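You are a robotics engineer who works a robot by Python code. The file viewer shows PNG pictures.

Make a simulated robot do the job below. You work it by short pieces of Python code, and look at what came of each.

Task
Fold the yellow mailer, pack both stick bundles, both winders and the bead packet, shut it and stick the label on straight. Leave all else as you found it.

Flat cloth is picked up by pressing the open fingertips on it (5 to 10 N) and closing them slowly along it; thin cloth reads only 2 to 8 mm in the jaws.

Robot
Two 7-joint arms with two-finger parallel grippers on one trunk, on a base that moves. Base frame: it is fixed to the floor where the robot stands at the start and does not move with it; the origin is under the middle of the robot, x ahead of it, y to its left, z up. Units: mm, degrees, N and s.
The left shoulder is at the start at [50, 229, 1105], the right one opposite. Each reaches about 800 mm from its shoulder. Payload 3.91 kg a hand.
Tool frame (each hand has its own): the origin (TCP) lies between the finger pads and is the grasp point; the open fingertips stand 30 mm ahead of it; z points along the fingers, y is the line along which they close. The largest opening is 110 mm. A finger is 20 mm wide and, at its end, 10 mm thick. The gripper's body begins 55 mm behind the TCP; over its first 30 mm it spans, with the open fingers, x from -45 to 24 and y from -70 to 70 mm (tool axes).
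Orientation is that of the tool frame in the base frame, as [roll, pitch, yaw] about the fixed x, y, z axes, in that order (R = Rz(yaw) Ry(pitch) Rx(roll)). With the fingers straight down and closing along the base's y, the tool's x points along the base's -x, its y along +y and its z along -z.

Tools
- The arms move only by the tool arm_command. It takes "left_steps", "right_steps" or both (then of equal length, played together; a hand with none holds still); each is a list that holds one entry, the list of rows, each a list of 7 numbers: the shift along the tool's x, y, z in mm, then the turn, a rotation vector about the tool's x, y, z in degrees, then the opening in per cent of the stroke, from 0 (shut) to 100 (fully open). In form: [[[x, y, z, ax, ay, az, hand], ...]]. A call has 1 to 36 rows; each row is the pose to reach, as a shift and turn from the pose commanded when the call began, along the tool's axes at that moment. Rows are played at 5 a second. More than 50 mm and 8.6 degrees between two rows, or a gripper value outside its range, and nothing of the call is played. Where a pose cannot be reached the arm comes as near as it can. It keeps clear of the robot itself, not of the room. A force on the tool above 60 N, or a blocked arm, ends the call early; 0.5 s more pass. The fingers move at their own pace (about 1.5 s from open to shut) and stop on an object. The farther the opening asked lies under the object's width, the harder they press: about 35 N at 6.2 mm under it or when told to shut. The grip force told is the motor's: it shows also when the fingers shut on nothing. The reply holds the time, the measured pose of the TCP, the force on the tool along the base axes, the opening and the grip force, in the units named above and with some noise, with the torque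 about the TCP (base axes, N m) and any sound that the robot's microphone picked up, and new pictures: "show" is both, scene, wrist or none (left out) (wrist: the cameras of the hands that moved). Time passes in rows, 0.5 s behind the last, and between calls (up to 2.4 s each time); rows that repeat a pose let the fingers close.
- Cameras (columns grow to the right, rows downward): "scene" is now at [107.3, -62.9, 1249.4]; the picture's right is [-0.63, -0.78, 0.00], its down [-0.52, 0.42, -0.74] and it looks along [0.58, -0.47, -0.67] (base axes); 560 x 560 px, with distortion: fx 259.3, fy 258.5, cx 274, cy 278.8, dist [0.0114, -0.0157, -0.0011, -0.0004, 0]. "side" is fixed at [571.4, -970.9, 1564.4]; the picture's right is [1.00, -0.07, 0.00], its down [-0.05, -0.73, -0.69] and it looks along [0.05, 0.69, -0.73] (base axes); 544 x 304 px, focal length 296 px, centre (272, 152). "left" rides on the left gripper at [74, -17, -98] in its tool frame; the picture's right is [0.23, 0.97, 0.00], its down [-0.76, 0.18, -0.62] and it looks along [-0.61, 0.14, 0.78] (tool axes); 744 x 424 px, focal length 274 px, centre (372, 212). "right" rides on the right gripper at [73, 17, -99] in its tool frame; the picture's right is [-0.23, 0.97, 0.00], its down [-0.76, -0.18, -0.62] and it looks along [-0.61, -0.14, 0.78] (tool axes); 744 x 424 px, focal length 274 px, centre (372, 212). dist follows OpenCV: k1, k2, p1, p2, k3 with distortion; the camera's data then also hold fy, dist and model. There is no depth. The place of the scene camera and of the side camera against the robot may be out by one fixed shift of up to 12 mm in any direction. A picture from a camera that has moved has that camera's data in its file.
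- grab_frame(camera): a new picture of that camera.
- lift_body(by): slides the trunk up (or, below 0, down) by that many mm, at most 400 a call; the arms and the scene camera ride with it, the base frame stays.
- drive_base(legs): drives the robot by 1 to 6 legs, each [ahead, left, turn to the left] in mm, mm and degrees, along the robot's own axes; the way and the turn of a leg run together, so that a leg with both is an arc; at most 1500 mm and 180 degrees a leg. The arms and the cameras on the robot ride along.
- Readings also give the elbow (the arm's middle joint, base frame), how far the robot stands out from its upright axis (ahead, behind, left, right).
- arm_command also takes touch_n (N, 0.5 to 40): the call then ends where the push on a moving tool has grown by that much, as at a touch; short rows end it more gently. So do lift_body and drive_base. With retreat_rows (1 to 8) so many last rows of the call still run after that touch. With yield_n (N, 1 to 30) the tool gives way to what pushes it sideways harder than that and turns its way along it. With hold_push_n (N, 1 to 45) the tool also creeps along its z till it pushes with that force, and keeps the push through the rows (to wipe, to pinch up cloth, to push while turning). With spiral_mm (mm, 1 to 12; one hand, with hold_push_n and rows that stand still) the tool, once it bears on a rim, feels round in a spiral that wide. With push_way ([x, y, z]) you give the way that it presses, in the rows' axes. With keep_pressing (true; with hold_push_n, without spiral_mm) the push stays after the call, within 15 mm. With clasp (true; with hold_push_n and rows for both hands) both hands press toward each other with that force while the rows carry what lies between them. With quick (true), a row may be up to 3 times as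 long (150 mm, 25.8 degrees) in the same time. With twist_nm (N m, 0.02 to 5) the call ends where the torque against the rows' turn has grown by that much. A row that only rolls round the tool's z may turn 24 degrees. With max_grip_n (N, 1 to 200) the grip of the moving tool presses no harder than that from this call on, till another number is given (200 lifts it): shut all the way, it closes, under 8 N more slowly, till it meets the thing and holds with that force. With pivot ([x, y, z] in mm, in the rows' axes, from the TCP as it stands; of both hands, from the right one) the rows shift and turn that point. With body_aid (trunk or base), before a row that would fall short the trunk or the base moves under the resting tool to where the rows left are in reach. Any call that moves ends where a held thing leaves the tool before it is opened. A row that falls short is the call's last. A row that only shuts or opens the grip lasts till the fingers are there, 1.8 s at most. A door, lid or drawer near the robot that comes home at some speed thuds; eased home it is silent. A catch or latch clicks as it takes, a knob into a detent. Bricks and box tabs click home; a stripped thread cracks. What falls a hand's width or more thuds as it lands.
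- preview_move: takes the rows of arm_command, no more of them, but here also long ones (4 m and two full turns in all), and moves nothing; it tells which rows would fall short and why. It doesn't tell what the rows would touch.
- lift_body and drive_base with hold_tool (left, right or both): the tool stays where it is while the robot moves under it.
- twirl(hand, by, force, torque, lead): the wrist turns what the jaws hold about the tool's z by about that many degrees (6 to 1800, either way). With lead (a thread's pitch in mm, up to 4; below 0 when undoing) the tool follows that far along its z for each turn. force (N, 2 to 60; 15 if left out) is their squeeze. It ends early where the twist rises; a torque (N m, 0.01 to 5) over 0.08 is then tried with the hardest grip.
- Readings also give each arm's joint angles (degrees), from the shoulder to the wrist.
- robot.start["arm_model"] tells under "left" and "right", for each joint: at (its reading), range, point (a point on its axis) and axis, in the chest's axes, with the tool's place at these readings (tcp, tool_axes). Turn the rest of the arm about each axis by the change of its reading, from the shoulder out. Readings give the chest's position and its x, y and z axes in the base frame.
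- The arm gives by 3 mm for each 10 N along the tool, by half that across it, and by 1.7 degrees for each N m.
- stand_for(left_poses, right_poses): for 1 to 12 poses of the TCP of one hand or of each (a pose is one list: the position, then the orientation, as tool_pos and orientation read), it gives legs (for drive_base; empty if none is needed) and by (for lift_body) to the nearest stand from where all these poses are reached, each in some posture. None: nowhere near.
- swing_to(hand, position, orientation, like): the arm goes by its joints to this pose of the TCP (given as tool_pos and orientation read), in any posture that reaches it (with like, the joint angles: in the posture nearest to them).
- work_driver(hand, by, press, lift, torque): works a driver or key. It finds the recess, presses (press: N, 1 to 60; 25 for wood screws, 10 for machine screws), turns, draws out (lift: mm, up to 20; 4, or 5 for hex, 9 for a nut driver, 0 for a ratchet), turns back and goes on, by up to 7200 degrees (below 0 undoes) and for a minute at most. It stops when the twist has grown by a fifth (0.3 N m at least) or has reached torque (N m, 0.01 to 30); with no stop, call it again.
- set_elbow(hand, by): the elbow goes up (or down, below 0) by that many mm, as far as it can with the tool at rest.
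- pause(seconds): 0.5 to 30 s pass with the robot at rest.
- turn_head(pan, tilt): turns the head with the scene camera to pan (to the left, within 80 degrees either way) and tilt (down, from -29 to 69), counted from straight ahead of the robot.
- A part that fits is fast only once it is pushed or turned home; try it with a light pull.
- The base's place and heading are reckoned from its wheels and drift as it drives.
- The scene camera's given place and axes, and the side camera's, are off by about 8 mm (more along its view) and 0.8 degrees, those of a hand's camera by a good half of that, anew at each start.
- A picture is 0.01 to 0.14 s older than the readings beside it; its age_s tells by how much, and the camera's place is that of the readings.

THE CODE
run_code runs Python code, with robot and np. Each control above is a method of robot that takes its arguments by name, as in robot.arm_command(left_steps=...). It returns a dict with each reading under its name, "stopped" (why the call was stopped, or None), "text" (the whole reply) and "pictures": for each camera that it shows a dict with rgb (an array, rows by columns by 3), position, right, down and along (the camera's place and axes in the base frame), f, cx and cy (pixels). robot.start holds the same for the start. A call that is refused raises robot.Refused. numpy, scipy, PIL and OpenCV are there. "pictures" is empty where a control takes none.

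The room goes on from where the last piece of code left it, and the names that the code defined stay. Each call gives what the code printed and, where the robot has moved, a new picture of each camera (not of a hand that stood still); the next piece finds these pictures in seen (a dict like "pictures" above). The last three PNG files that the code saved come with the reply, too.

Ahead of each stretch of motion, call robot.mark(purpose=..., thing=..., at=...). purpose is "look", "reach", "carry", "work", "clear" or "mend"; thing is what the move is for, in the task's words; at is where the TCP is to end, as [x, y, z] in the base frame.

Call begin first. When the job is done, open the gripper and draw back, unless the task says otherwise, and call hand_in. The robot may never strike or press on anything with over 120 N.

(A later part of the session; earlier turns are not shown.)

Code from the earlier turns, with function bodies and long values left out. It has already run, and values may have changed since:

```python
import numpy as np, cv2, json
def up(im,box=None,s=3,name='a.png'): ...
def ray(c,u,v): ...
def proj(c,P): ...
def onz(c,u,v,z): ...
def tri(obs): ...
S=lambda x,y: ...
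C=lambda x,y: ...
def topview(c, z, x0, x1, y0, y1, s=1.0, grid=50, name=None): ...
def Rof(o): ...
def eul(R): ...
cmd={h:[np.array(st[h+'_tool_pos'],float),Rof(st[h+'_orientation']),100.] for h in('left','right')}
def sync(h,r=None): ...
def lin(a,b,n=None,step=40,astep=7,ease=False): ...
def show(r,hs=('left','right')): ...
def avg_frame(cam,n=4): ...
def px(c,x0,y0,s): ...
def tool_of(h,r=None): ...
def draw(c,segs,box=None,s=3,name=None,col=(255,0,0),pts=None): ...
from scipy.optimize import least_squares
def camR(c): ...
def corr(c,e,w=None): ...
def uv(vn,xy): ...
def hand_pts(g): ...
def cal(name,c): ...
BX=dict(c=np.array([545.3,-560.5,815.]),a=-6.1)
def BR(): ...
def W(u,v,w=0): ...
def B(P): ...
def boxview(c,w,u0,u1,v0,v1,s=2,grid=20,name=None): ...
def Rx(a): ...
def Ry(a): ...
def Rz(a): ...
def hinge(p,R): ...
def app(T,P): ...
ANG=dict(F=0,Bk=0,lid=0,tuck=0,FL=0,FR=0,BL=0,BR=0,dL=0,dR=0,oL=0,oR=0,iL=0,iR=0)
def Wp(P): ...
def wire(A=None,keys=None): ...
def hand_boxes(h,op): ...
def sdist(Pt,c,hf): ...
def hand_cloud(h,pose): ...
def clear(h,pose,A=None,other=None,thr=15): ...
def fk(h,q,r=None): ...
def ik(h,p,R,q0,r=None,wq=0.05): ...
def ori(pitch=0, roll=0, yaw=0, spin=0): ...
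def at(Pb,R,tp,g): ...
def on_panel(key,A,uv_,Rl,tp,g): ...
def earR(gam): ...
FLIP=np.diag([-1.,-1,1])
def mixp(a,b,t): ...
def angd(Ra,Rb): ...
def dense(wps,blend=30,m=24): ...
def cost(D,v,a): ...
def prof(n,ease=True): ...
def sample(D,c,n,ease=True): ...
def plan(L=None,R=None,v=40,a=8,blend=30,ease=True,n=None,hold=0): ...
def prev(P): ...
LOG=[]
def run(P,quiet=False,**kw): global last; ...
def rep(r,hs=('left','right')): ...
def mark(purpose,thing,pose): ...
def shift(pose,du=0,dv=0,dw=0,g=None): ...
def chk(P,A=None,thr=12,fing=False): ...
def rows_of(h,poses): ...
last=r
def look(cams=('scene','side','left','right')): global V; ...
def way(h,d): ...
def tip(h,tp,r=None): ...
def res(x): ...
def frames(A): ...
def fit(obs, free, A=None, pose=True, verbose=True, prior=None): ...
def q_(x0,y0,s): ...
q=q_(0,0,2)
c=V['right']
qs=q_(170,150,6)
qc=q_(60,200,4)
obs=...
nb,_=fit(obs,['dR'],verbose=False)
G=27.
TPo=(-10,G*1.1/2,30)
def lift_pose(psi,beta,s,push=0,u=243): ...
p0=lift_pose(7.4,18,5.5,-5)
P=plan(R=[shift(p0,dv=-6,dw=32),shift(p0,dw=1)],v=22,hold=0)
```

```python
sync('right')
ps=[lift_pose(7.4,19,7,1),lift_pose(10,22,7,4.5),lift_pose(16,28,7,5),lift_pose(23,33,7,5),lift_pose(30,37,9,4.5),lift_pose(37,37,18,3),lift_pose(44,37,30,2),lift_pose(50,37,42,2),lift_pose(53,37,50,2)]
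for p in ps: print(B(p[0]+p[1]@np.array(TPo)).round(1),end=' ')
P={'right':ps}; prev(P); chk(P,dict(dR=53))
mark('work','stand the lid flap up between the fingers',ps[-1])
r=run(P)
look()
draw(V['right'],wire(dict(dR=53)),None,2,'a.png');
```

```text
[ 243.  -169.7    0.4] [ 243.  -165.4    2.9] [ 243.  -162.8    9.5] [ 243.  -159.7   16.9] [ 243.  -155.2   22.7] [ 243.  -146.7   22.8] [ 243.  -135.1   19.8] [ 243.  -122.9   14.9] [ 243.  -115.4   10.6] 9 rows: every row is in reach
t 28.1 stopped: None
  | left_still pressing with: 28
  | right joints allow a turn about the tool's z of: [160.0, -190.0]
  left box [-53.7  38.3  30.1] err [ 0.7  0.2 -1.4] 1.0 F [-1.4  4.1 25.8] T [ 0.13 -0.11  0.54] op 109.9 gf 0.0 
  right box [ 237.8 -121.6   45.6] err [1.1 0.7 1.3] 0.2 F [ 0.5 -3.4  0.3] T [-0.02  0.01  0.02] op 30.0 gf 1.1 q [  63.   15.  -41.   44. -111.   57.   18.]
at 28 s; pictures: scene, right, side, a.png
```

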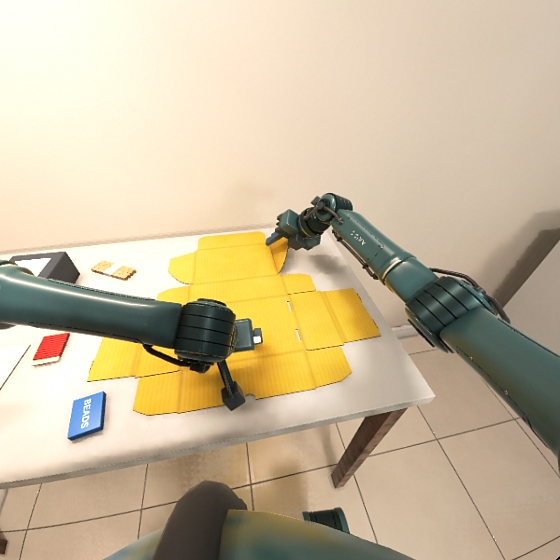

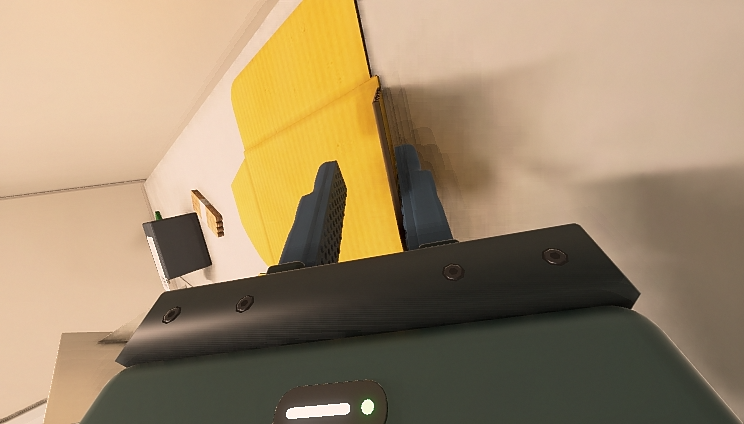

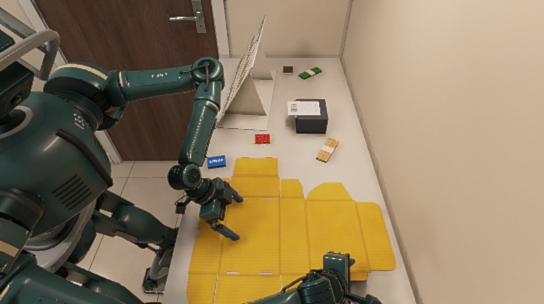

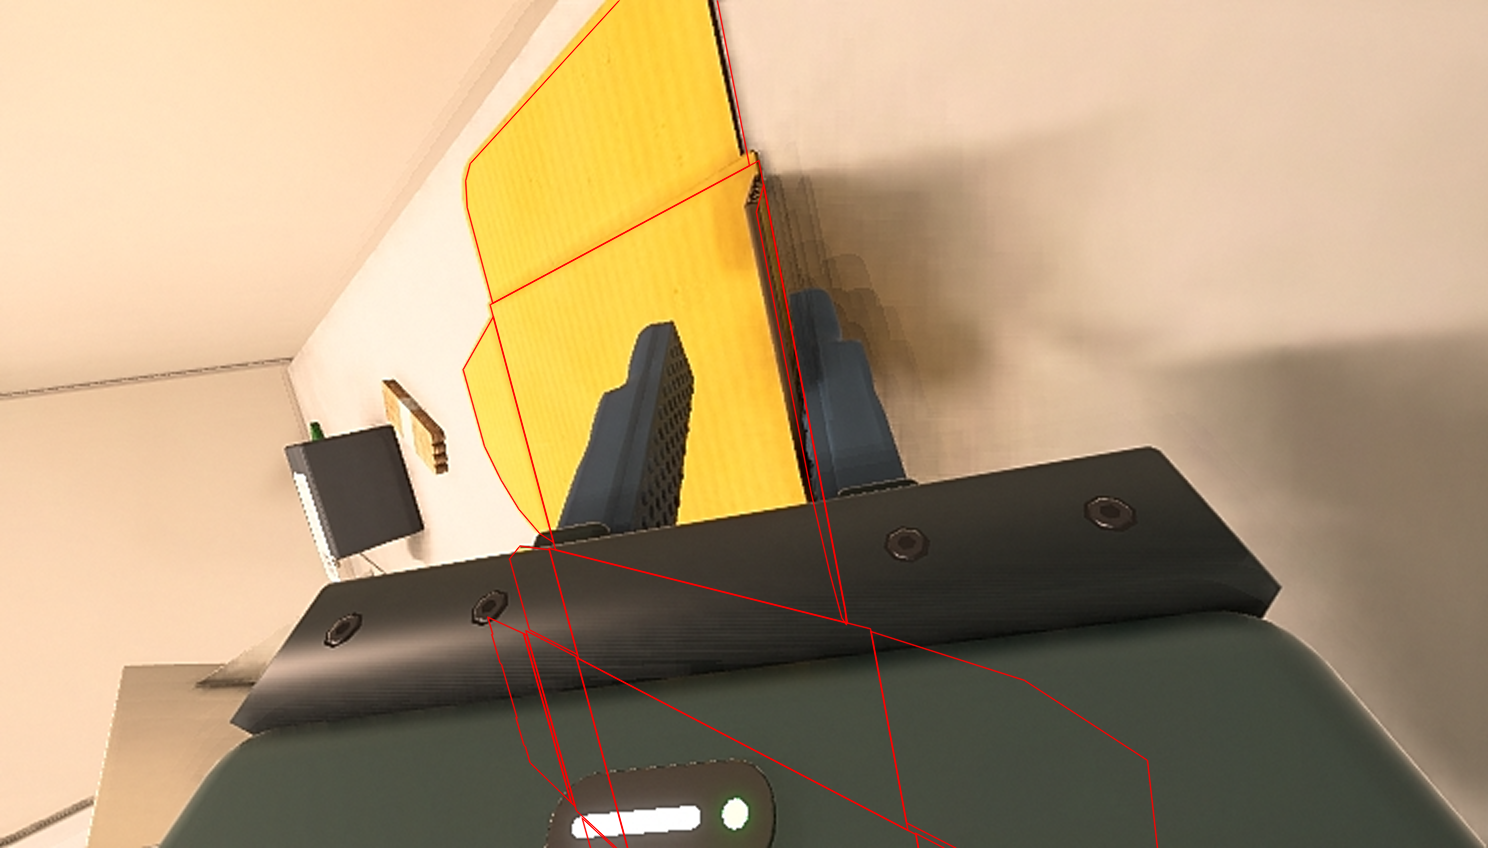

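```python
BX['a']+=0.2
def fork(th,ph,gam,g=3.2,lam=0,uvp=(251.7,-129),off=-1.0):
    A={**ANG,'Bk':th,'dR':ph,'lid':lam}
    T=frames(A)['dR']; Pp=app(T,(*uvp,off))[0]
    return at(Pp,BR()@T[:3,:3]@earR(gam)@FLIP,(0,0,30),g)
f0=fork(0,53,-30)
P1=plan(R=[f0],v=6,n=4,hold=1)
print(B(f0[0]),B(cmd['right'][0]))
mark('reach','lid flap of the mailer',f0)
r=run(P1)
key=[(0,53,-30),(20,50,-22),(45,40,-12),(70,22,-3),(90,8,5)]
ths=np.linspace(0,90,19)[1:]
kk=np.array(key,float)
wp=[fork(t,np.interp(t,kk[:,0],kk[:,1]),np.interp(t,kk[:,0],kk[:,2])) for t in ths]
P=plan(R=wp,v=22,a=7,blend=0); prev(P)
look(('right',)); draw(V['right'],wire(dict(dR=53)),(200,20,560,280),4,'a.png');
```

```text
[ 236.7  -136.4    38.28] [ 236.23 -123.06   44.32]
t 30.1 stopped: None
  | left_still pressing with: 28
  | right joints allow a turn about the tool's z of: [160.0, -190.0]
  left box [-53.7  38.2  30.1] err [ 0.5 -0.2 -1.4] 0.8 F [-1.3  3.5 26.3] T [ 0.12 -0.17  0.44] op 109.8 gf 0.1 
  right box [ 235.7 -134.    39.1] err [-1.   2.4  0.8] 0.6 F [ 0.3  0.9 -0.6] T [ 0.11 -0.08  0.03] op 3.7 gf 2.1 q [  62.   16.  -40.   43. -109.   57.   16.]
16 rows: every row is in reach
at 30 s; pictures: scene, right, side, a.png
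```

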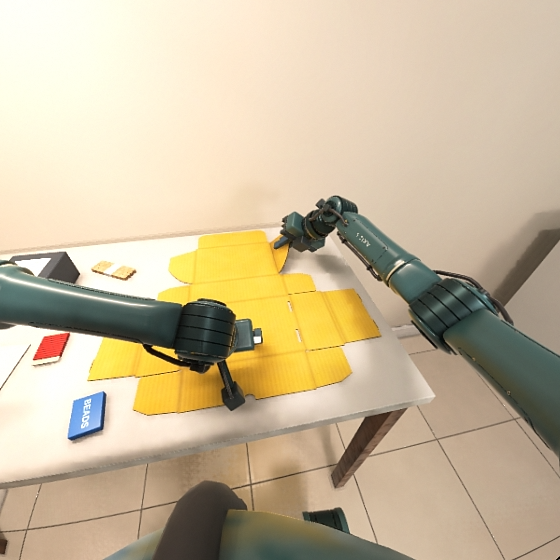

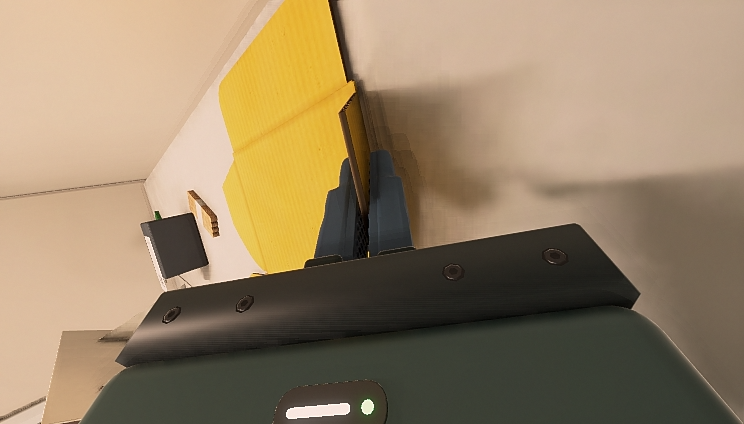

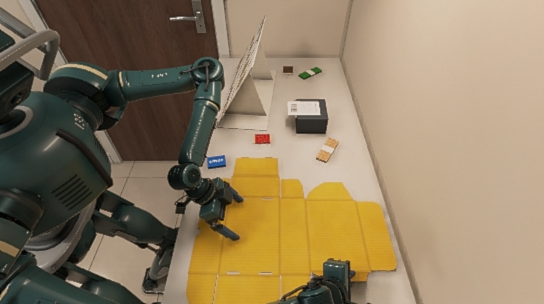

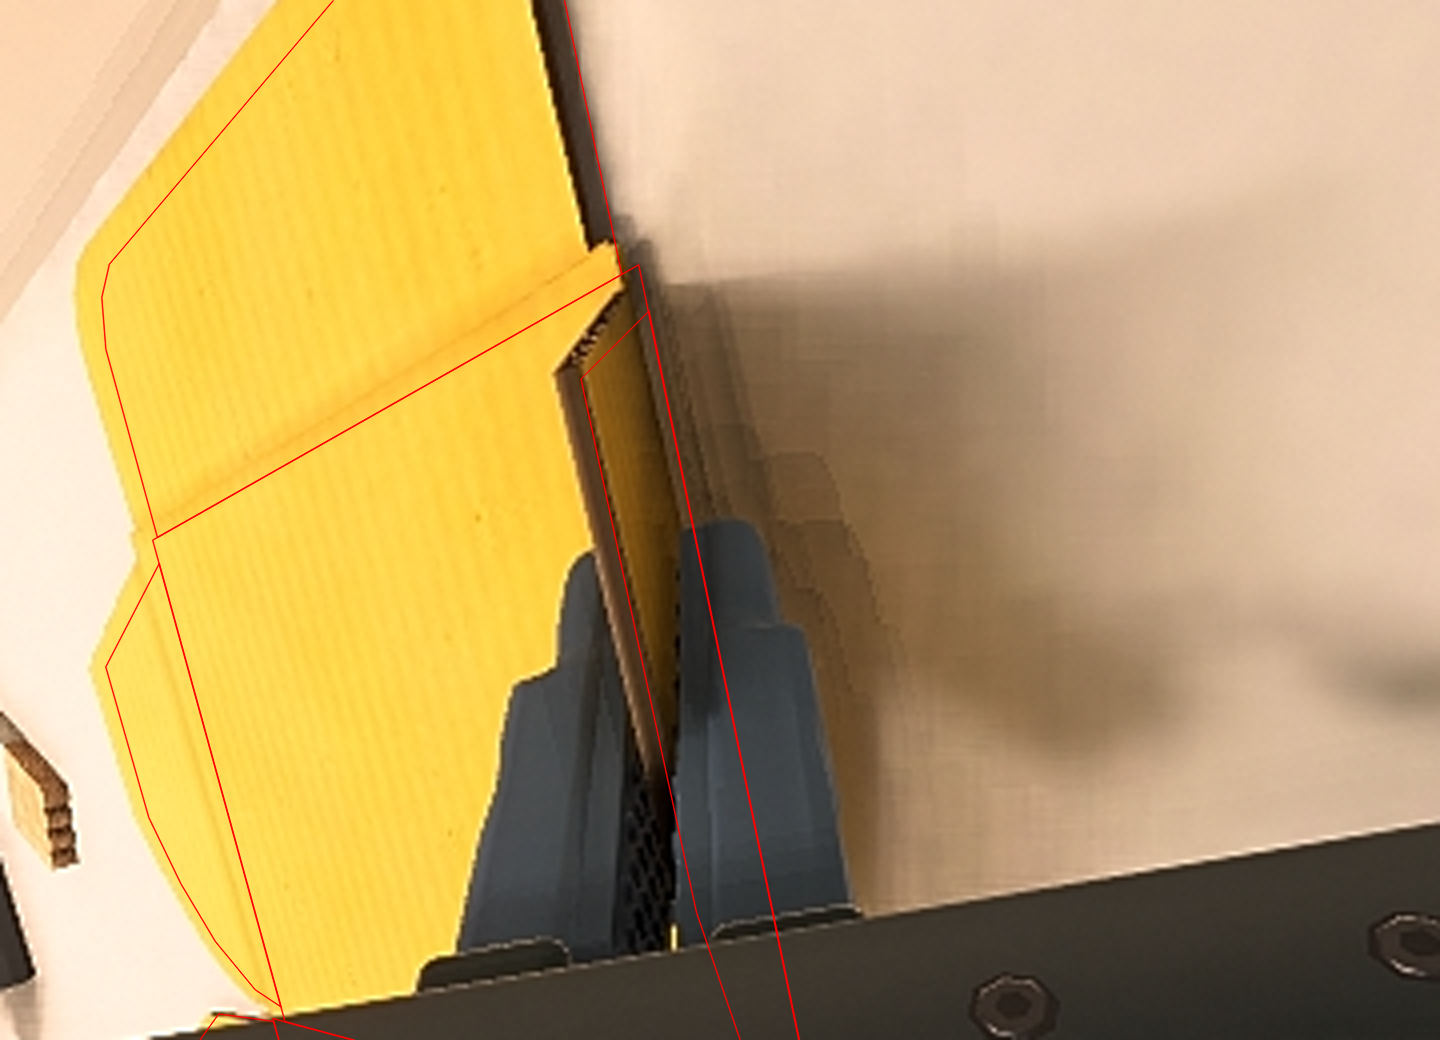

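```python
mark('work','fold the back wall of the mailer up',P['right'][-1])
r=run(P)
ANG.update(Bk=90,dR=8)
look()
draw(V['right'],wire(),None,2,'a.png'); draw(V['side'],wire(),(170,130,410,304),6,'b.png'); draw(V['scene'],wire(),(60,140,440,440),4,'c.png');
```

```text
t 33.6 stopped: None
  | left_still pressing with: 28
  | right joints allow a turn about the tool's z of: [290.0, -110.0]
  left box [-53.7  38.2  30.1] err [ 0.5 -0.2 -1.4] 0.7 F [-1.   3.7 29.2] T [ 0.13 -0.16  0.38] op 109.8 gf 0.1 
  right box [  70.8 -157.8  180.1] err [0.7 0.7 2.3] 0.5 F [ 2.3 -2.1  0.5] T [ 0.08 -0.09 -0.1 ] op 4.1 gf 3.1 q [ 40.  29. -13.  78. -67.  79. -65.]
at 34 s; pictures: scene, right, side, a.png, b.png, c.png
```

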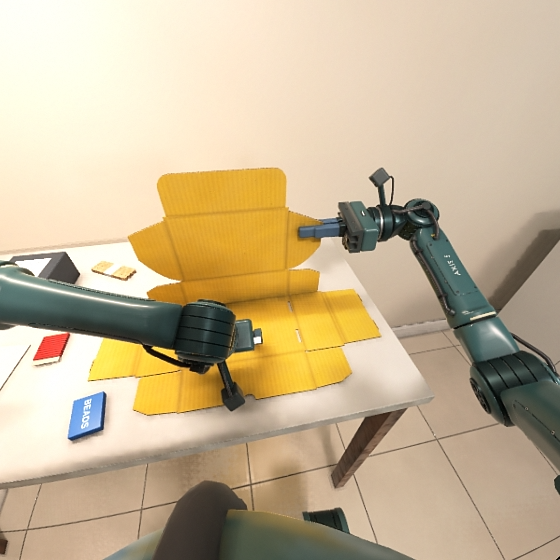

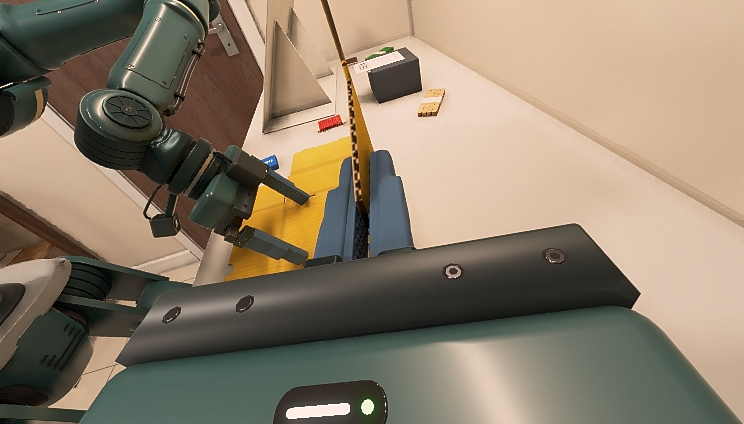

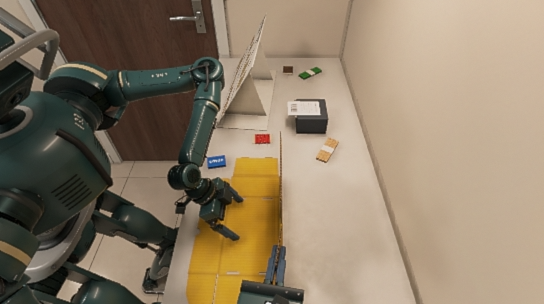

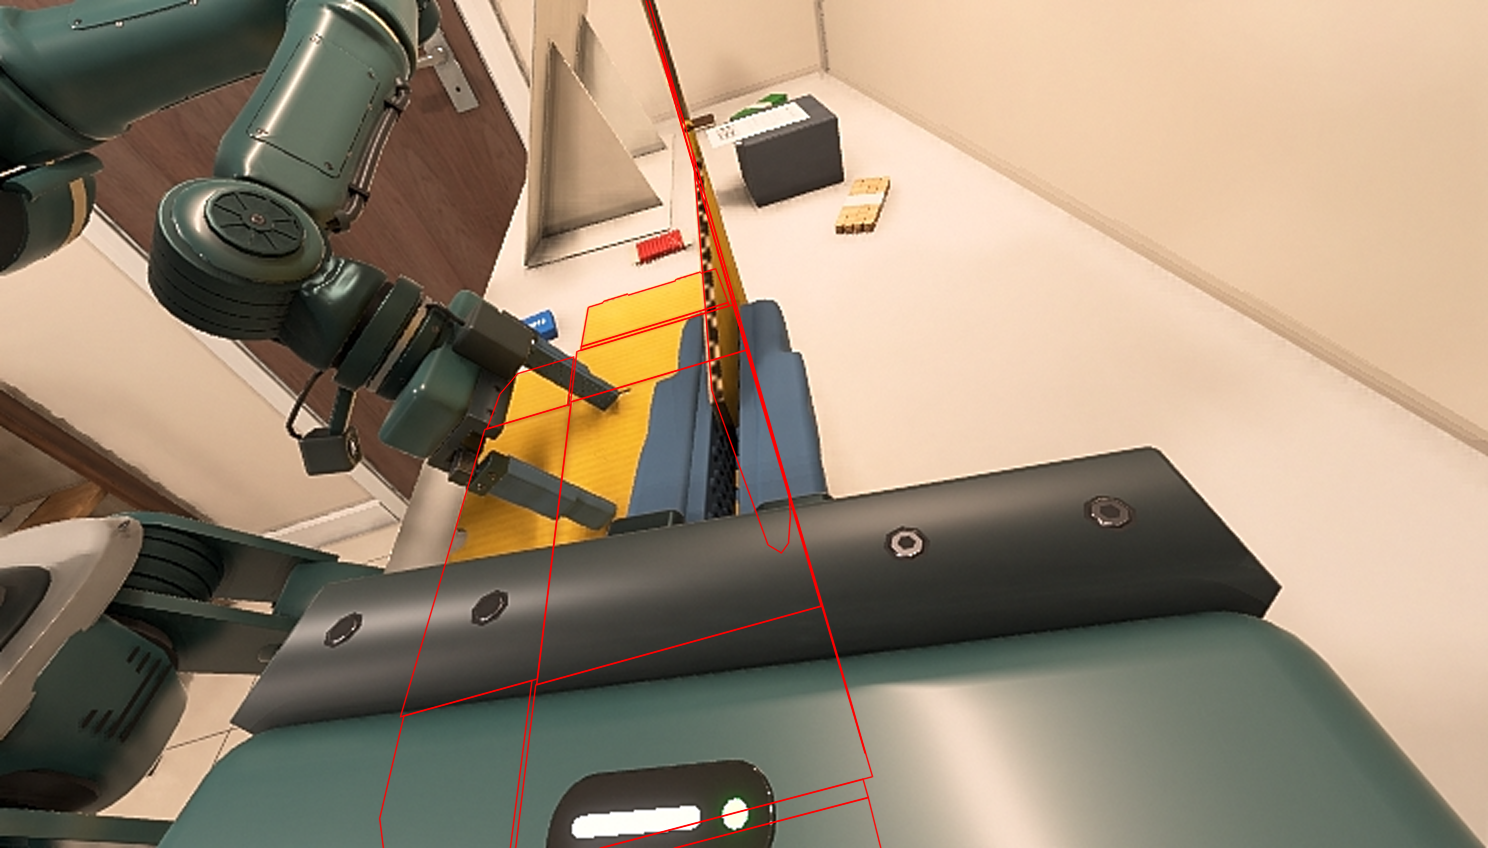

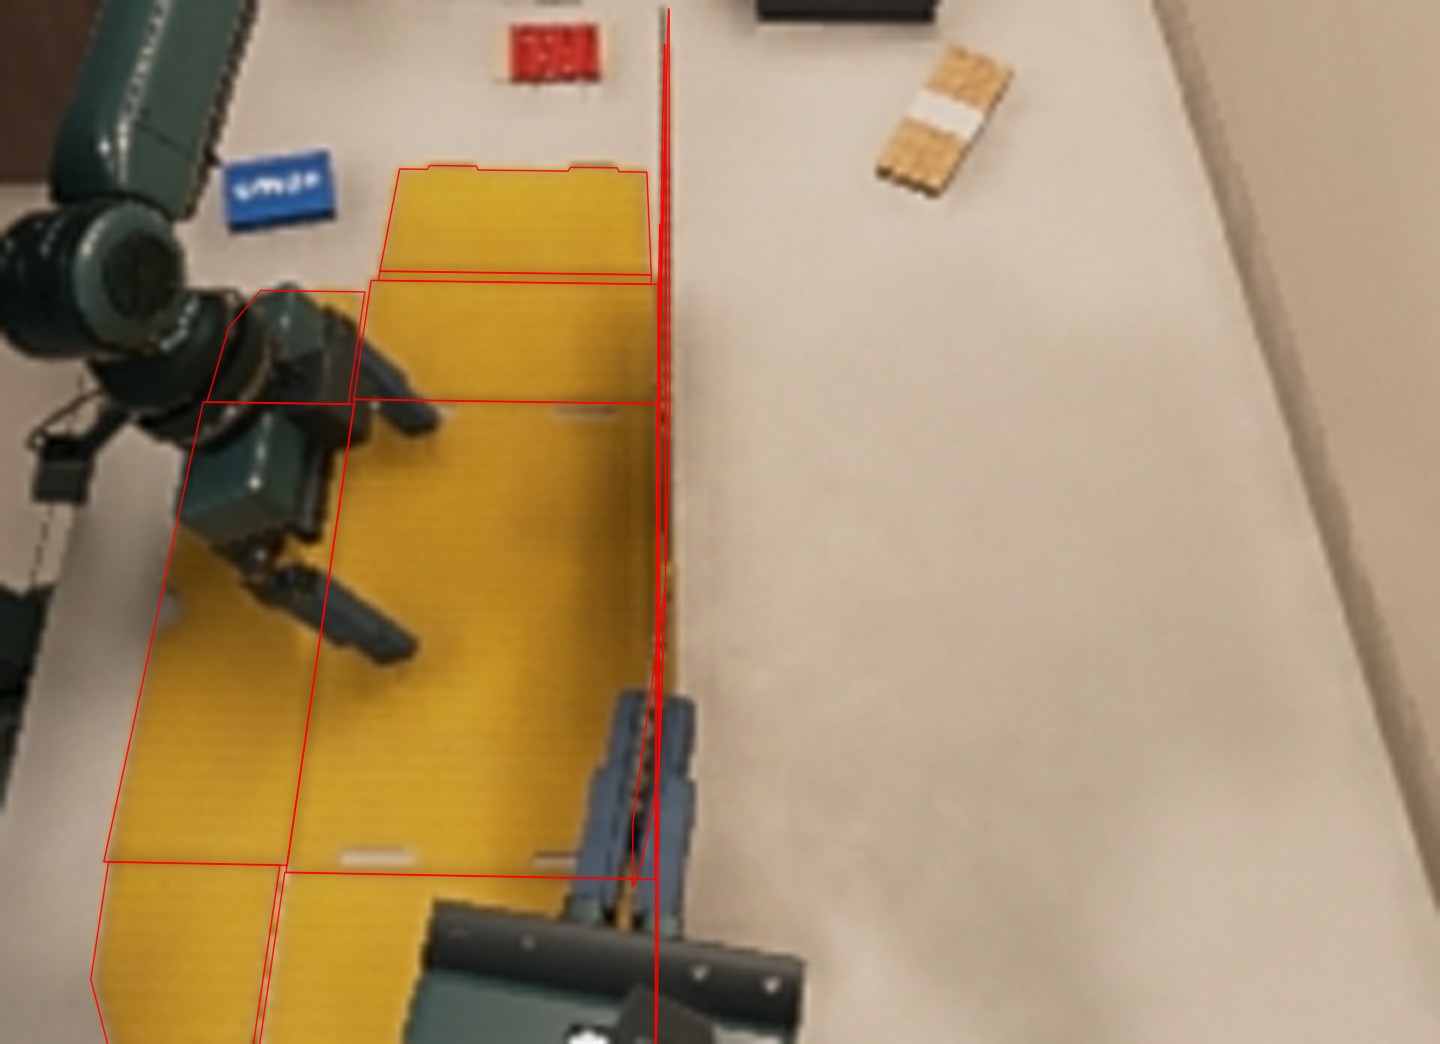

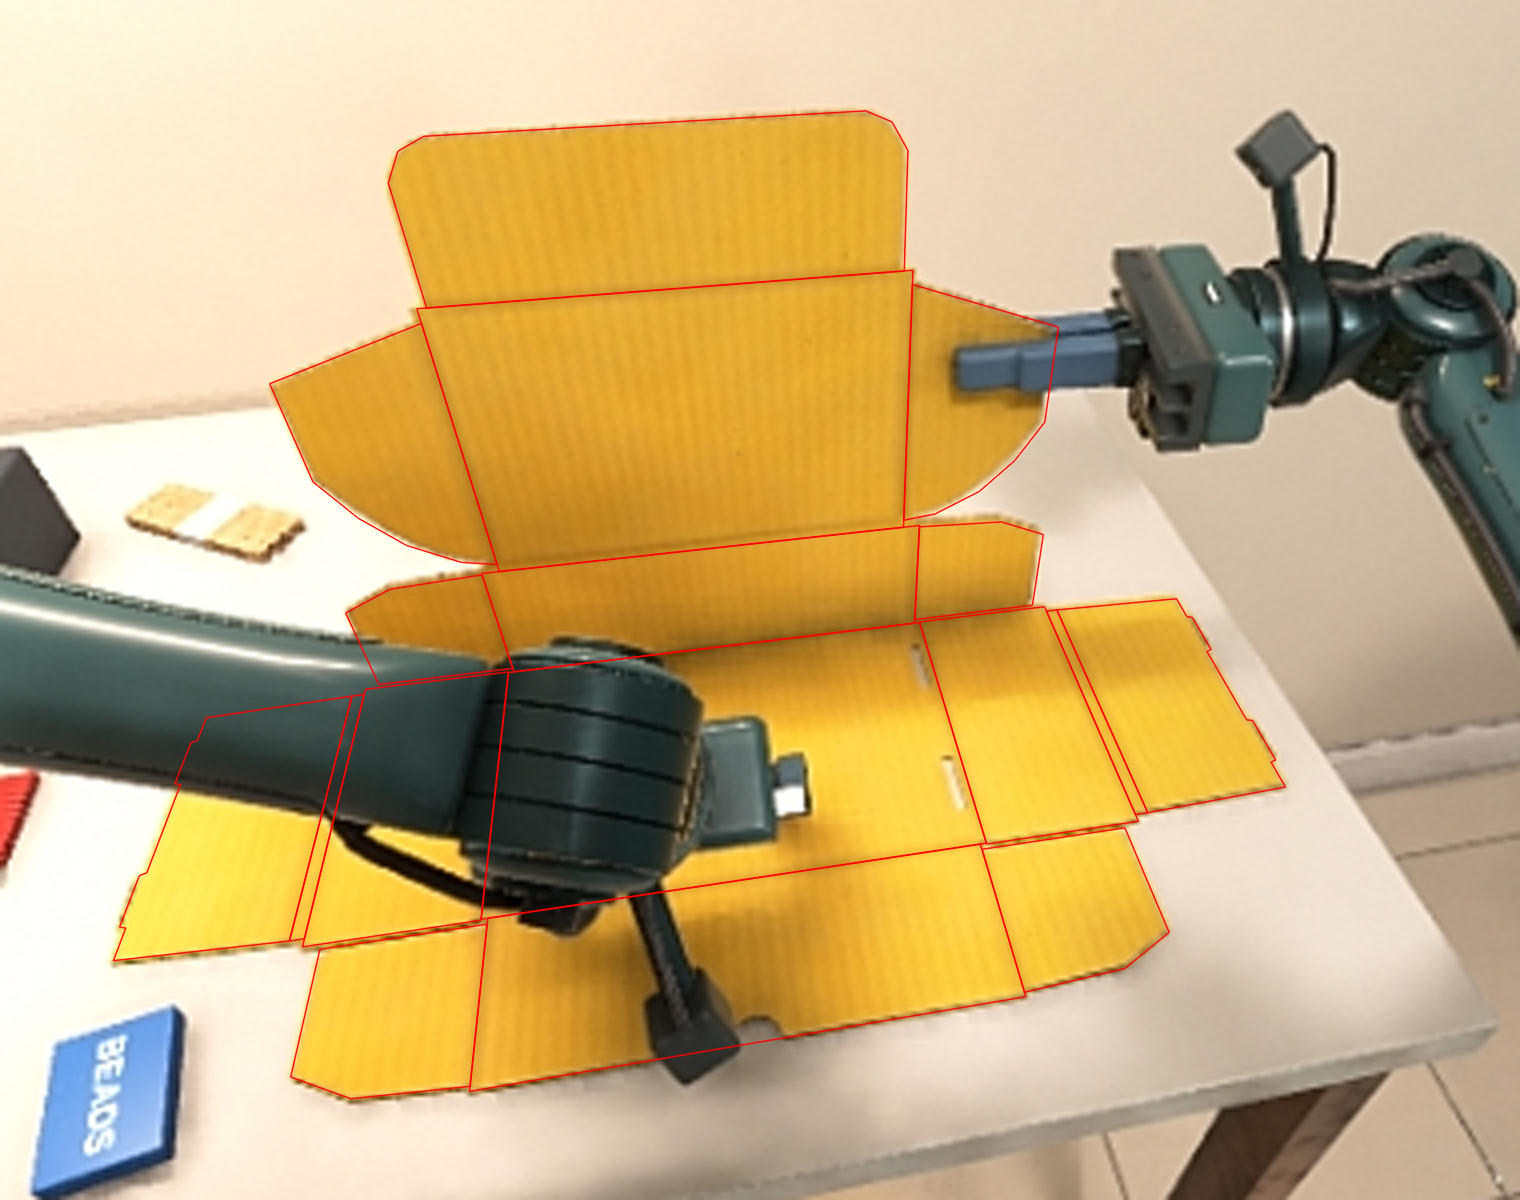

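```python
def meanF(h='right',s=0.6):
    global last
    r=robot.pause(seconds=s); last=r
    F=np.array(r.get(h+'_mean force',r[h+'_wrist_force']))@BR()
    print('mean F',F.round(2),'T',(np.array(r[h+'_ft_torque'])@BR()).round(2),'op',r[h+'_opening'],r[h+'_gripper_force']); return F
meanF()
wp=[fork(t,np.interp(t,[90,120],[8,-10]),5) for t in np.linspace(90,120,7)[1:]]
P=plan(R=wp,v=18,a=7,blend=0,hold=0); prev(P)
print(clear('left',tuple(cmd['left']),dict(Bk=120,dR=-10),P['right'][-1],60))
mark('work','fold the back wall of the mailer past upright to set the crease',P['right'][-1])
r=run(P); meanF()
ANG.update(Bk=120,dR=-10)
look()
draw(V['right'],wire(),None,2,'a.png'); draw(V['side'],wire(),(170,110,410,304),6,'b.png');
```

```text
mean F [ 1.58 -1.54  1.91] T [ 0.03 -0.09 -0.15] op 4.0 2.8
7 rows: every row is in reach
['f-1/base 1', 'f+1/base 1', 'body/lid 52', 'cyl/lid 57', 'wr/lid 49', 'body/tuck 55', 'cyl/tuck 57', 'wr/tuck 47', 'body/dL 52', 'wr/dL 54', 'cam/table 50']
t 35.9 stopped: None
  | left_still pressing with: 28
  | right joints allow a turn about the tool's z of: [290.0, -80.0]
  left box [-53.8  38.2  30.1] err [ 0.4 -0.2 -1.4] 0.7 F [-0.9  3.7 27.9] T [ 0.15 -0.19  0.38] op 109.8 gf 0.1 
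  right box [  -2.8 -158.1  160.9] err [ 0.8 -0.1  1.8] 0.3 F [ 0.6 -1.9  2.8] T [ 0.05 -0.11 -0.1 ] op 3.9 gf 2.4 q [ 35.  30. -11.  86. -64.  93. -94.]
mean F [ 0.25 -2.08  2.86] T [ 0.1  -0.07 -0.08] op 3.9 2.7
at 37 s; pictures: scene, right, side, a.png, b.png
```

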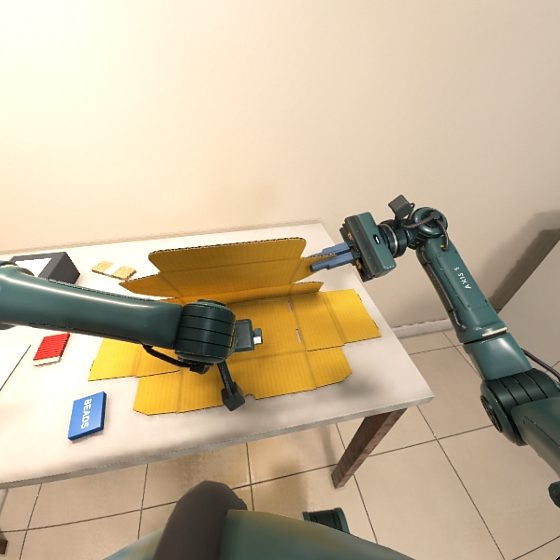

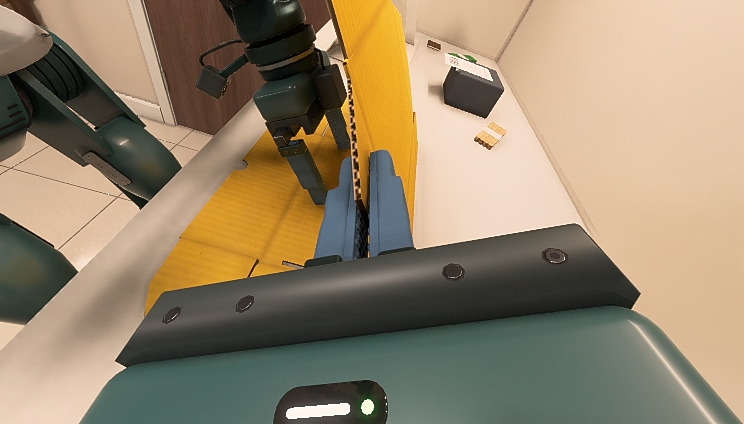

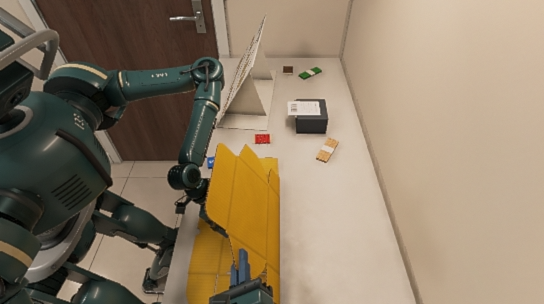

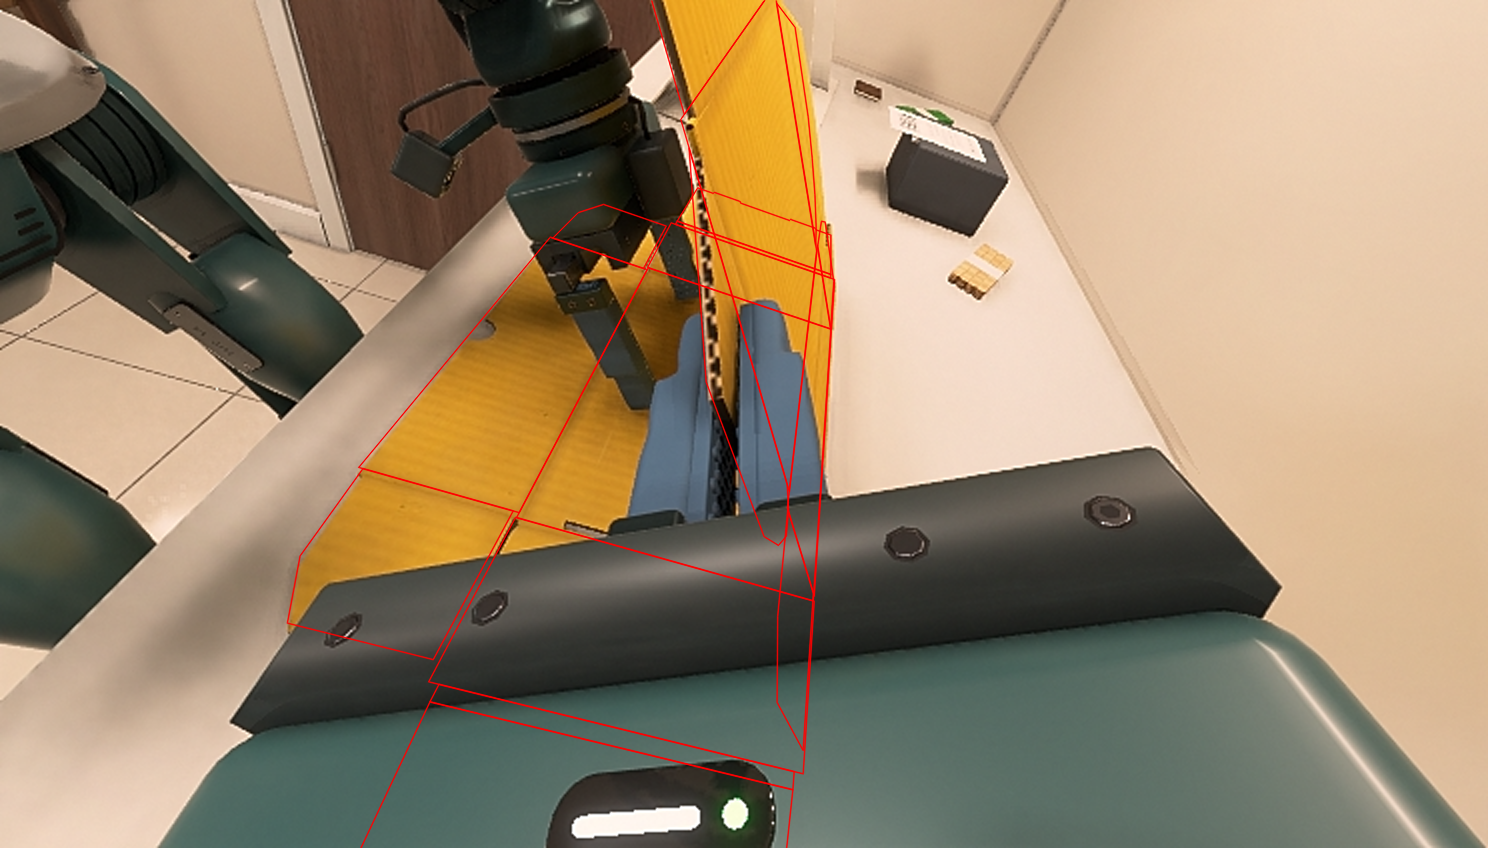

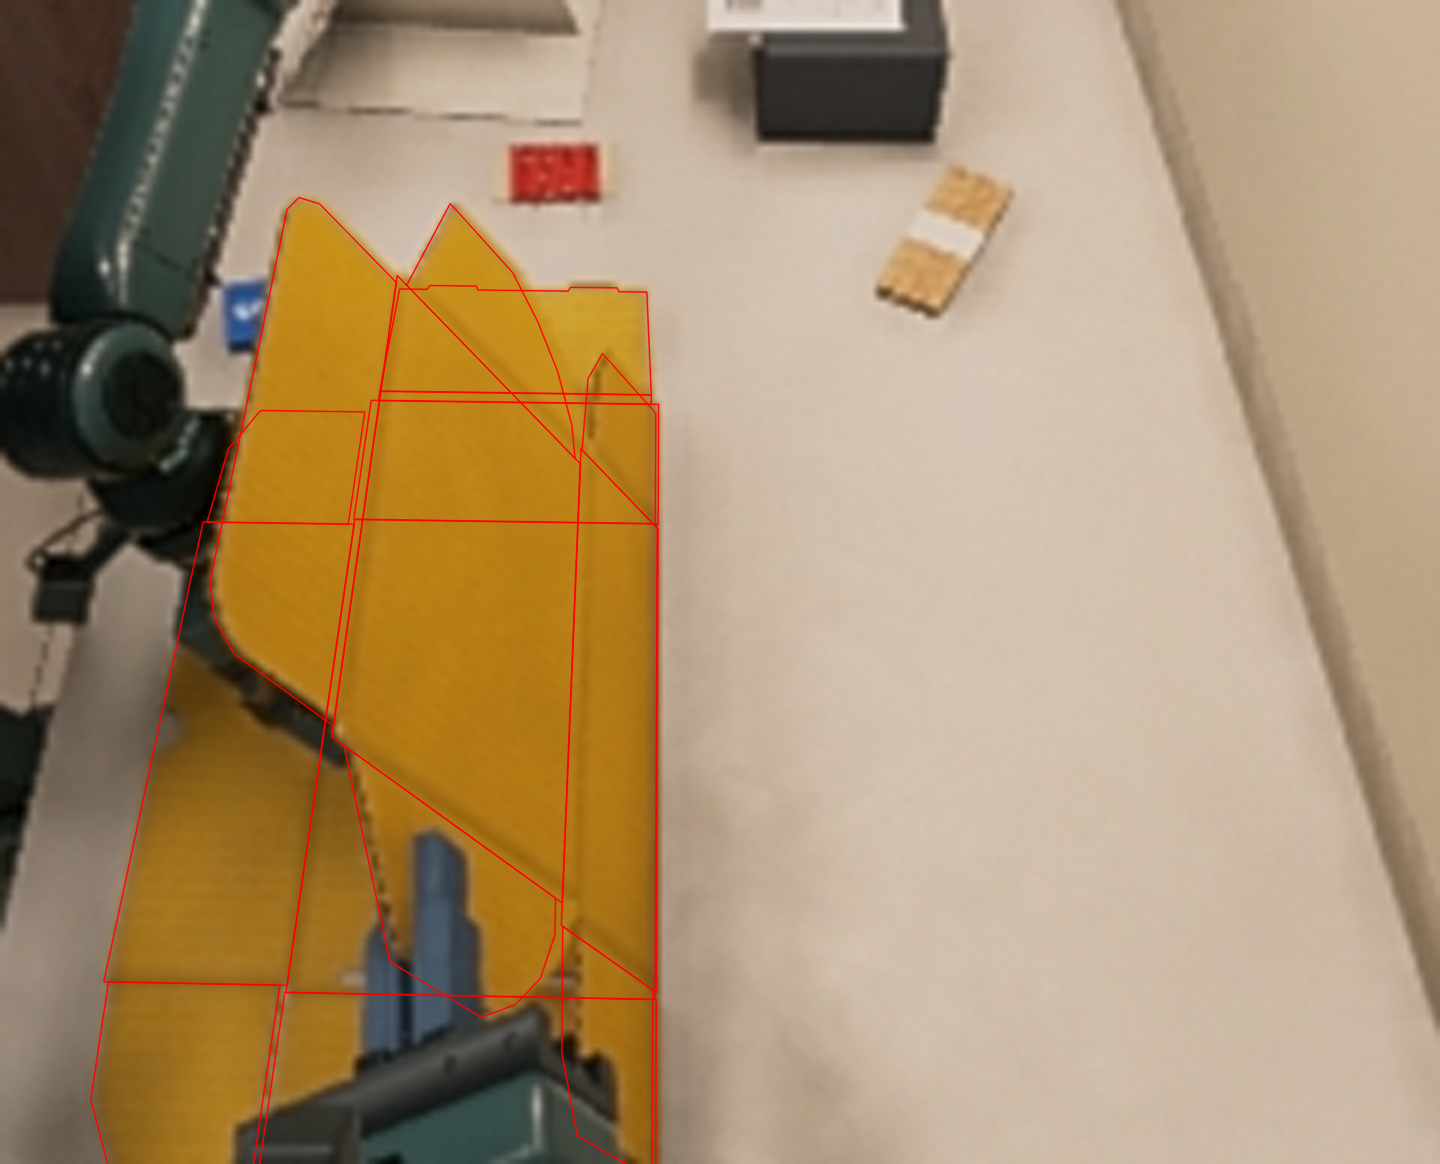

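```python
wp=[fork(t,np.interp(t,[92,120],[-18,-10]),5) for t in np.linspace(120,92,7)[1:]]
P=plan(R=wp,v=18,a=7,blend=0,hold=0); prev(P)
mark('work','set the back wall of the mailer upright',P['right'][-1])
r=run(P); meanF()
ANG.update(Bk=92,dR=-18)
look()
draw(V['side'],wire(),(170,110,410,304),6,'b.png'); draw(V['scene'],wire(),(60,140,440,440),4,'c.png');
```

```text
8 rows: every row is in reach
t 38.6 stopped: stopped in row 8 (right hand): the held thing left the tool; the commanded pose is now the measured one
  | left_still pressing with: 28
  | right joints allow a turn about the tool's z of: [270.0, -80.0]
  | stopped in row 8 (right hand): the held thing left the tool; the commanded pose is now the measured one
  left box [-53.7  38.1  30.1] err [ 0.5 -0.3 -1.4] 0.7 F [-1.7  3.5 28. ] T [ 0.07 -0.14  0.39] op 109.8 gf 0.1 
  right box [  83.  -155.   181.4] err [0. 0. 0.] 0.0 F [-0.2 -0.3 -0.1] T [ 0.02 -0.03 -0.08] op 3.6 gf 1.2 q [ 63.  20. -23.  41. -63. 109. -86.]
mean F [ 0.32  0.14 -0.62] T [-0.04 -0.   -0.05] op 3.6 1.0
at 39 s; pictures: scene, right, side, b.png, c.png
```

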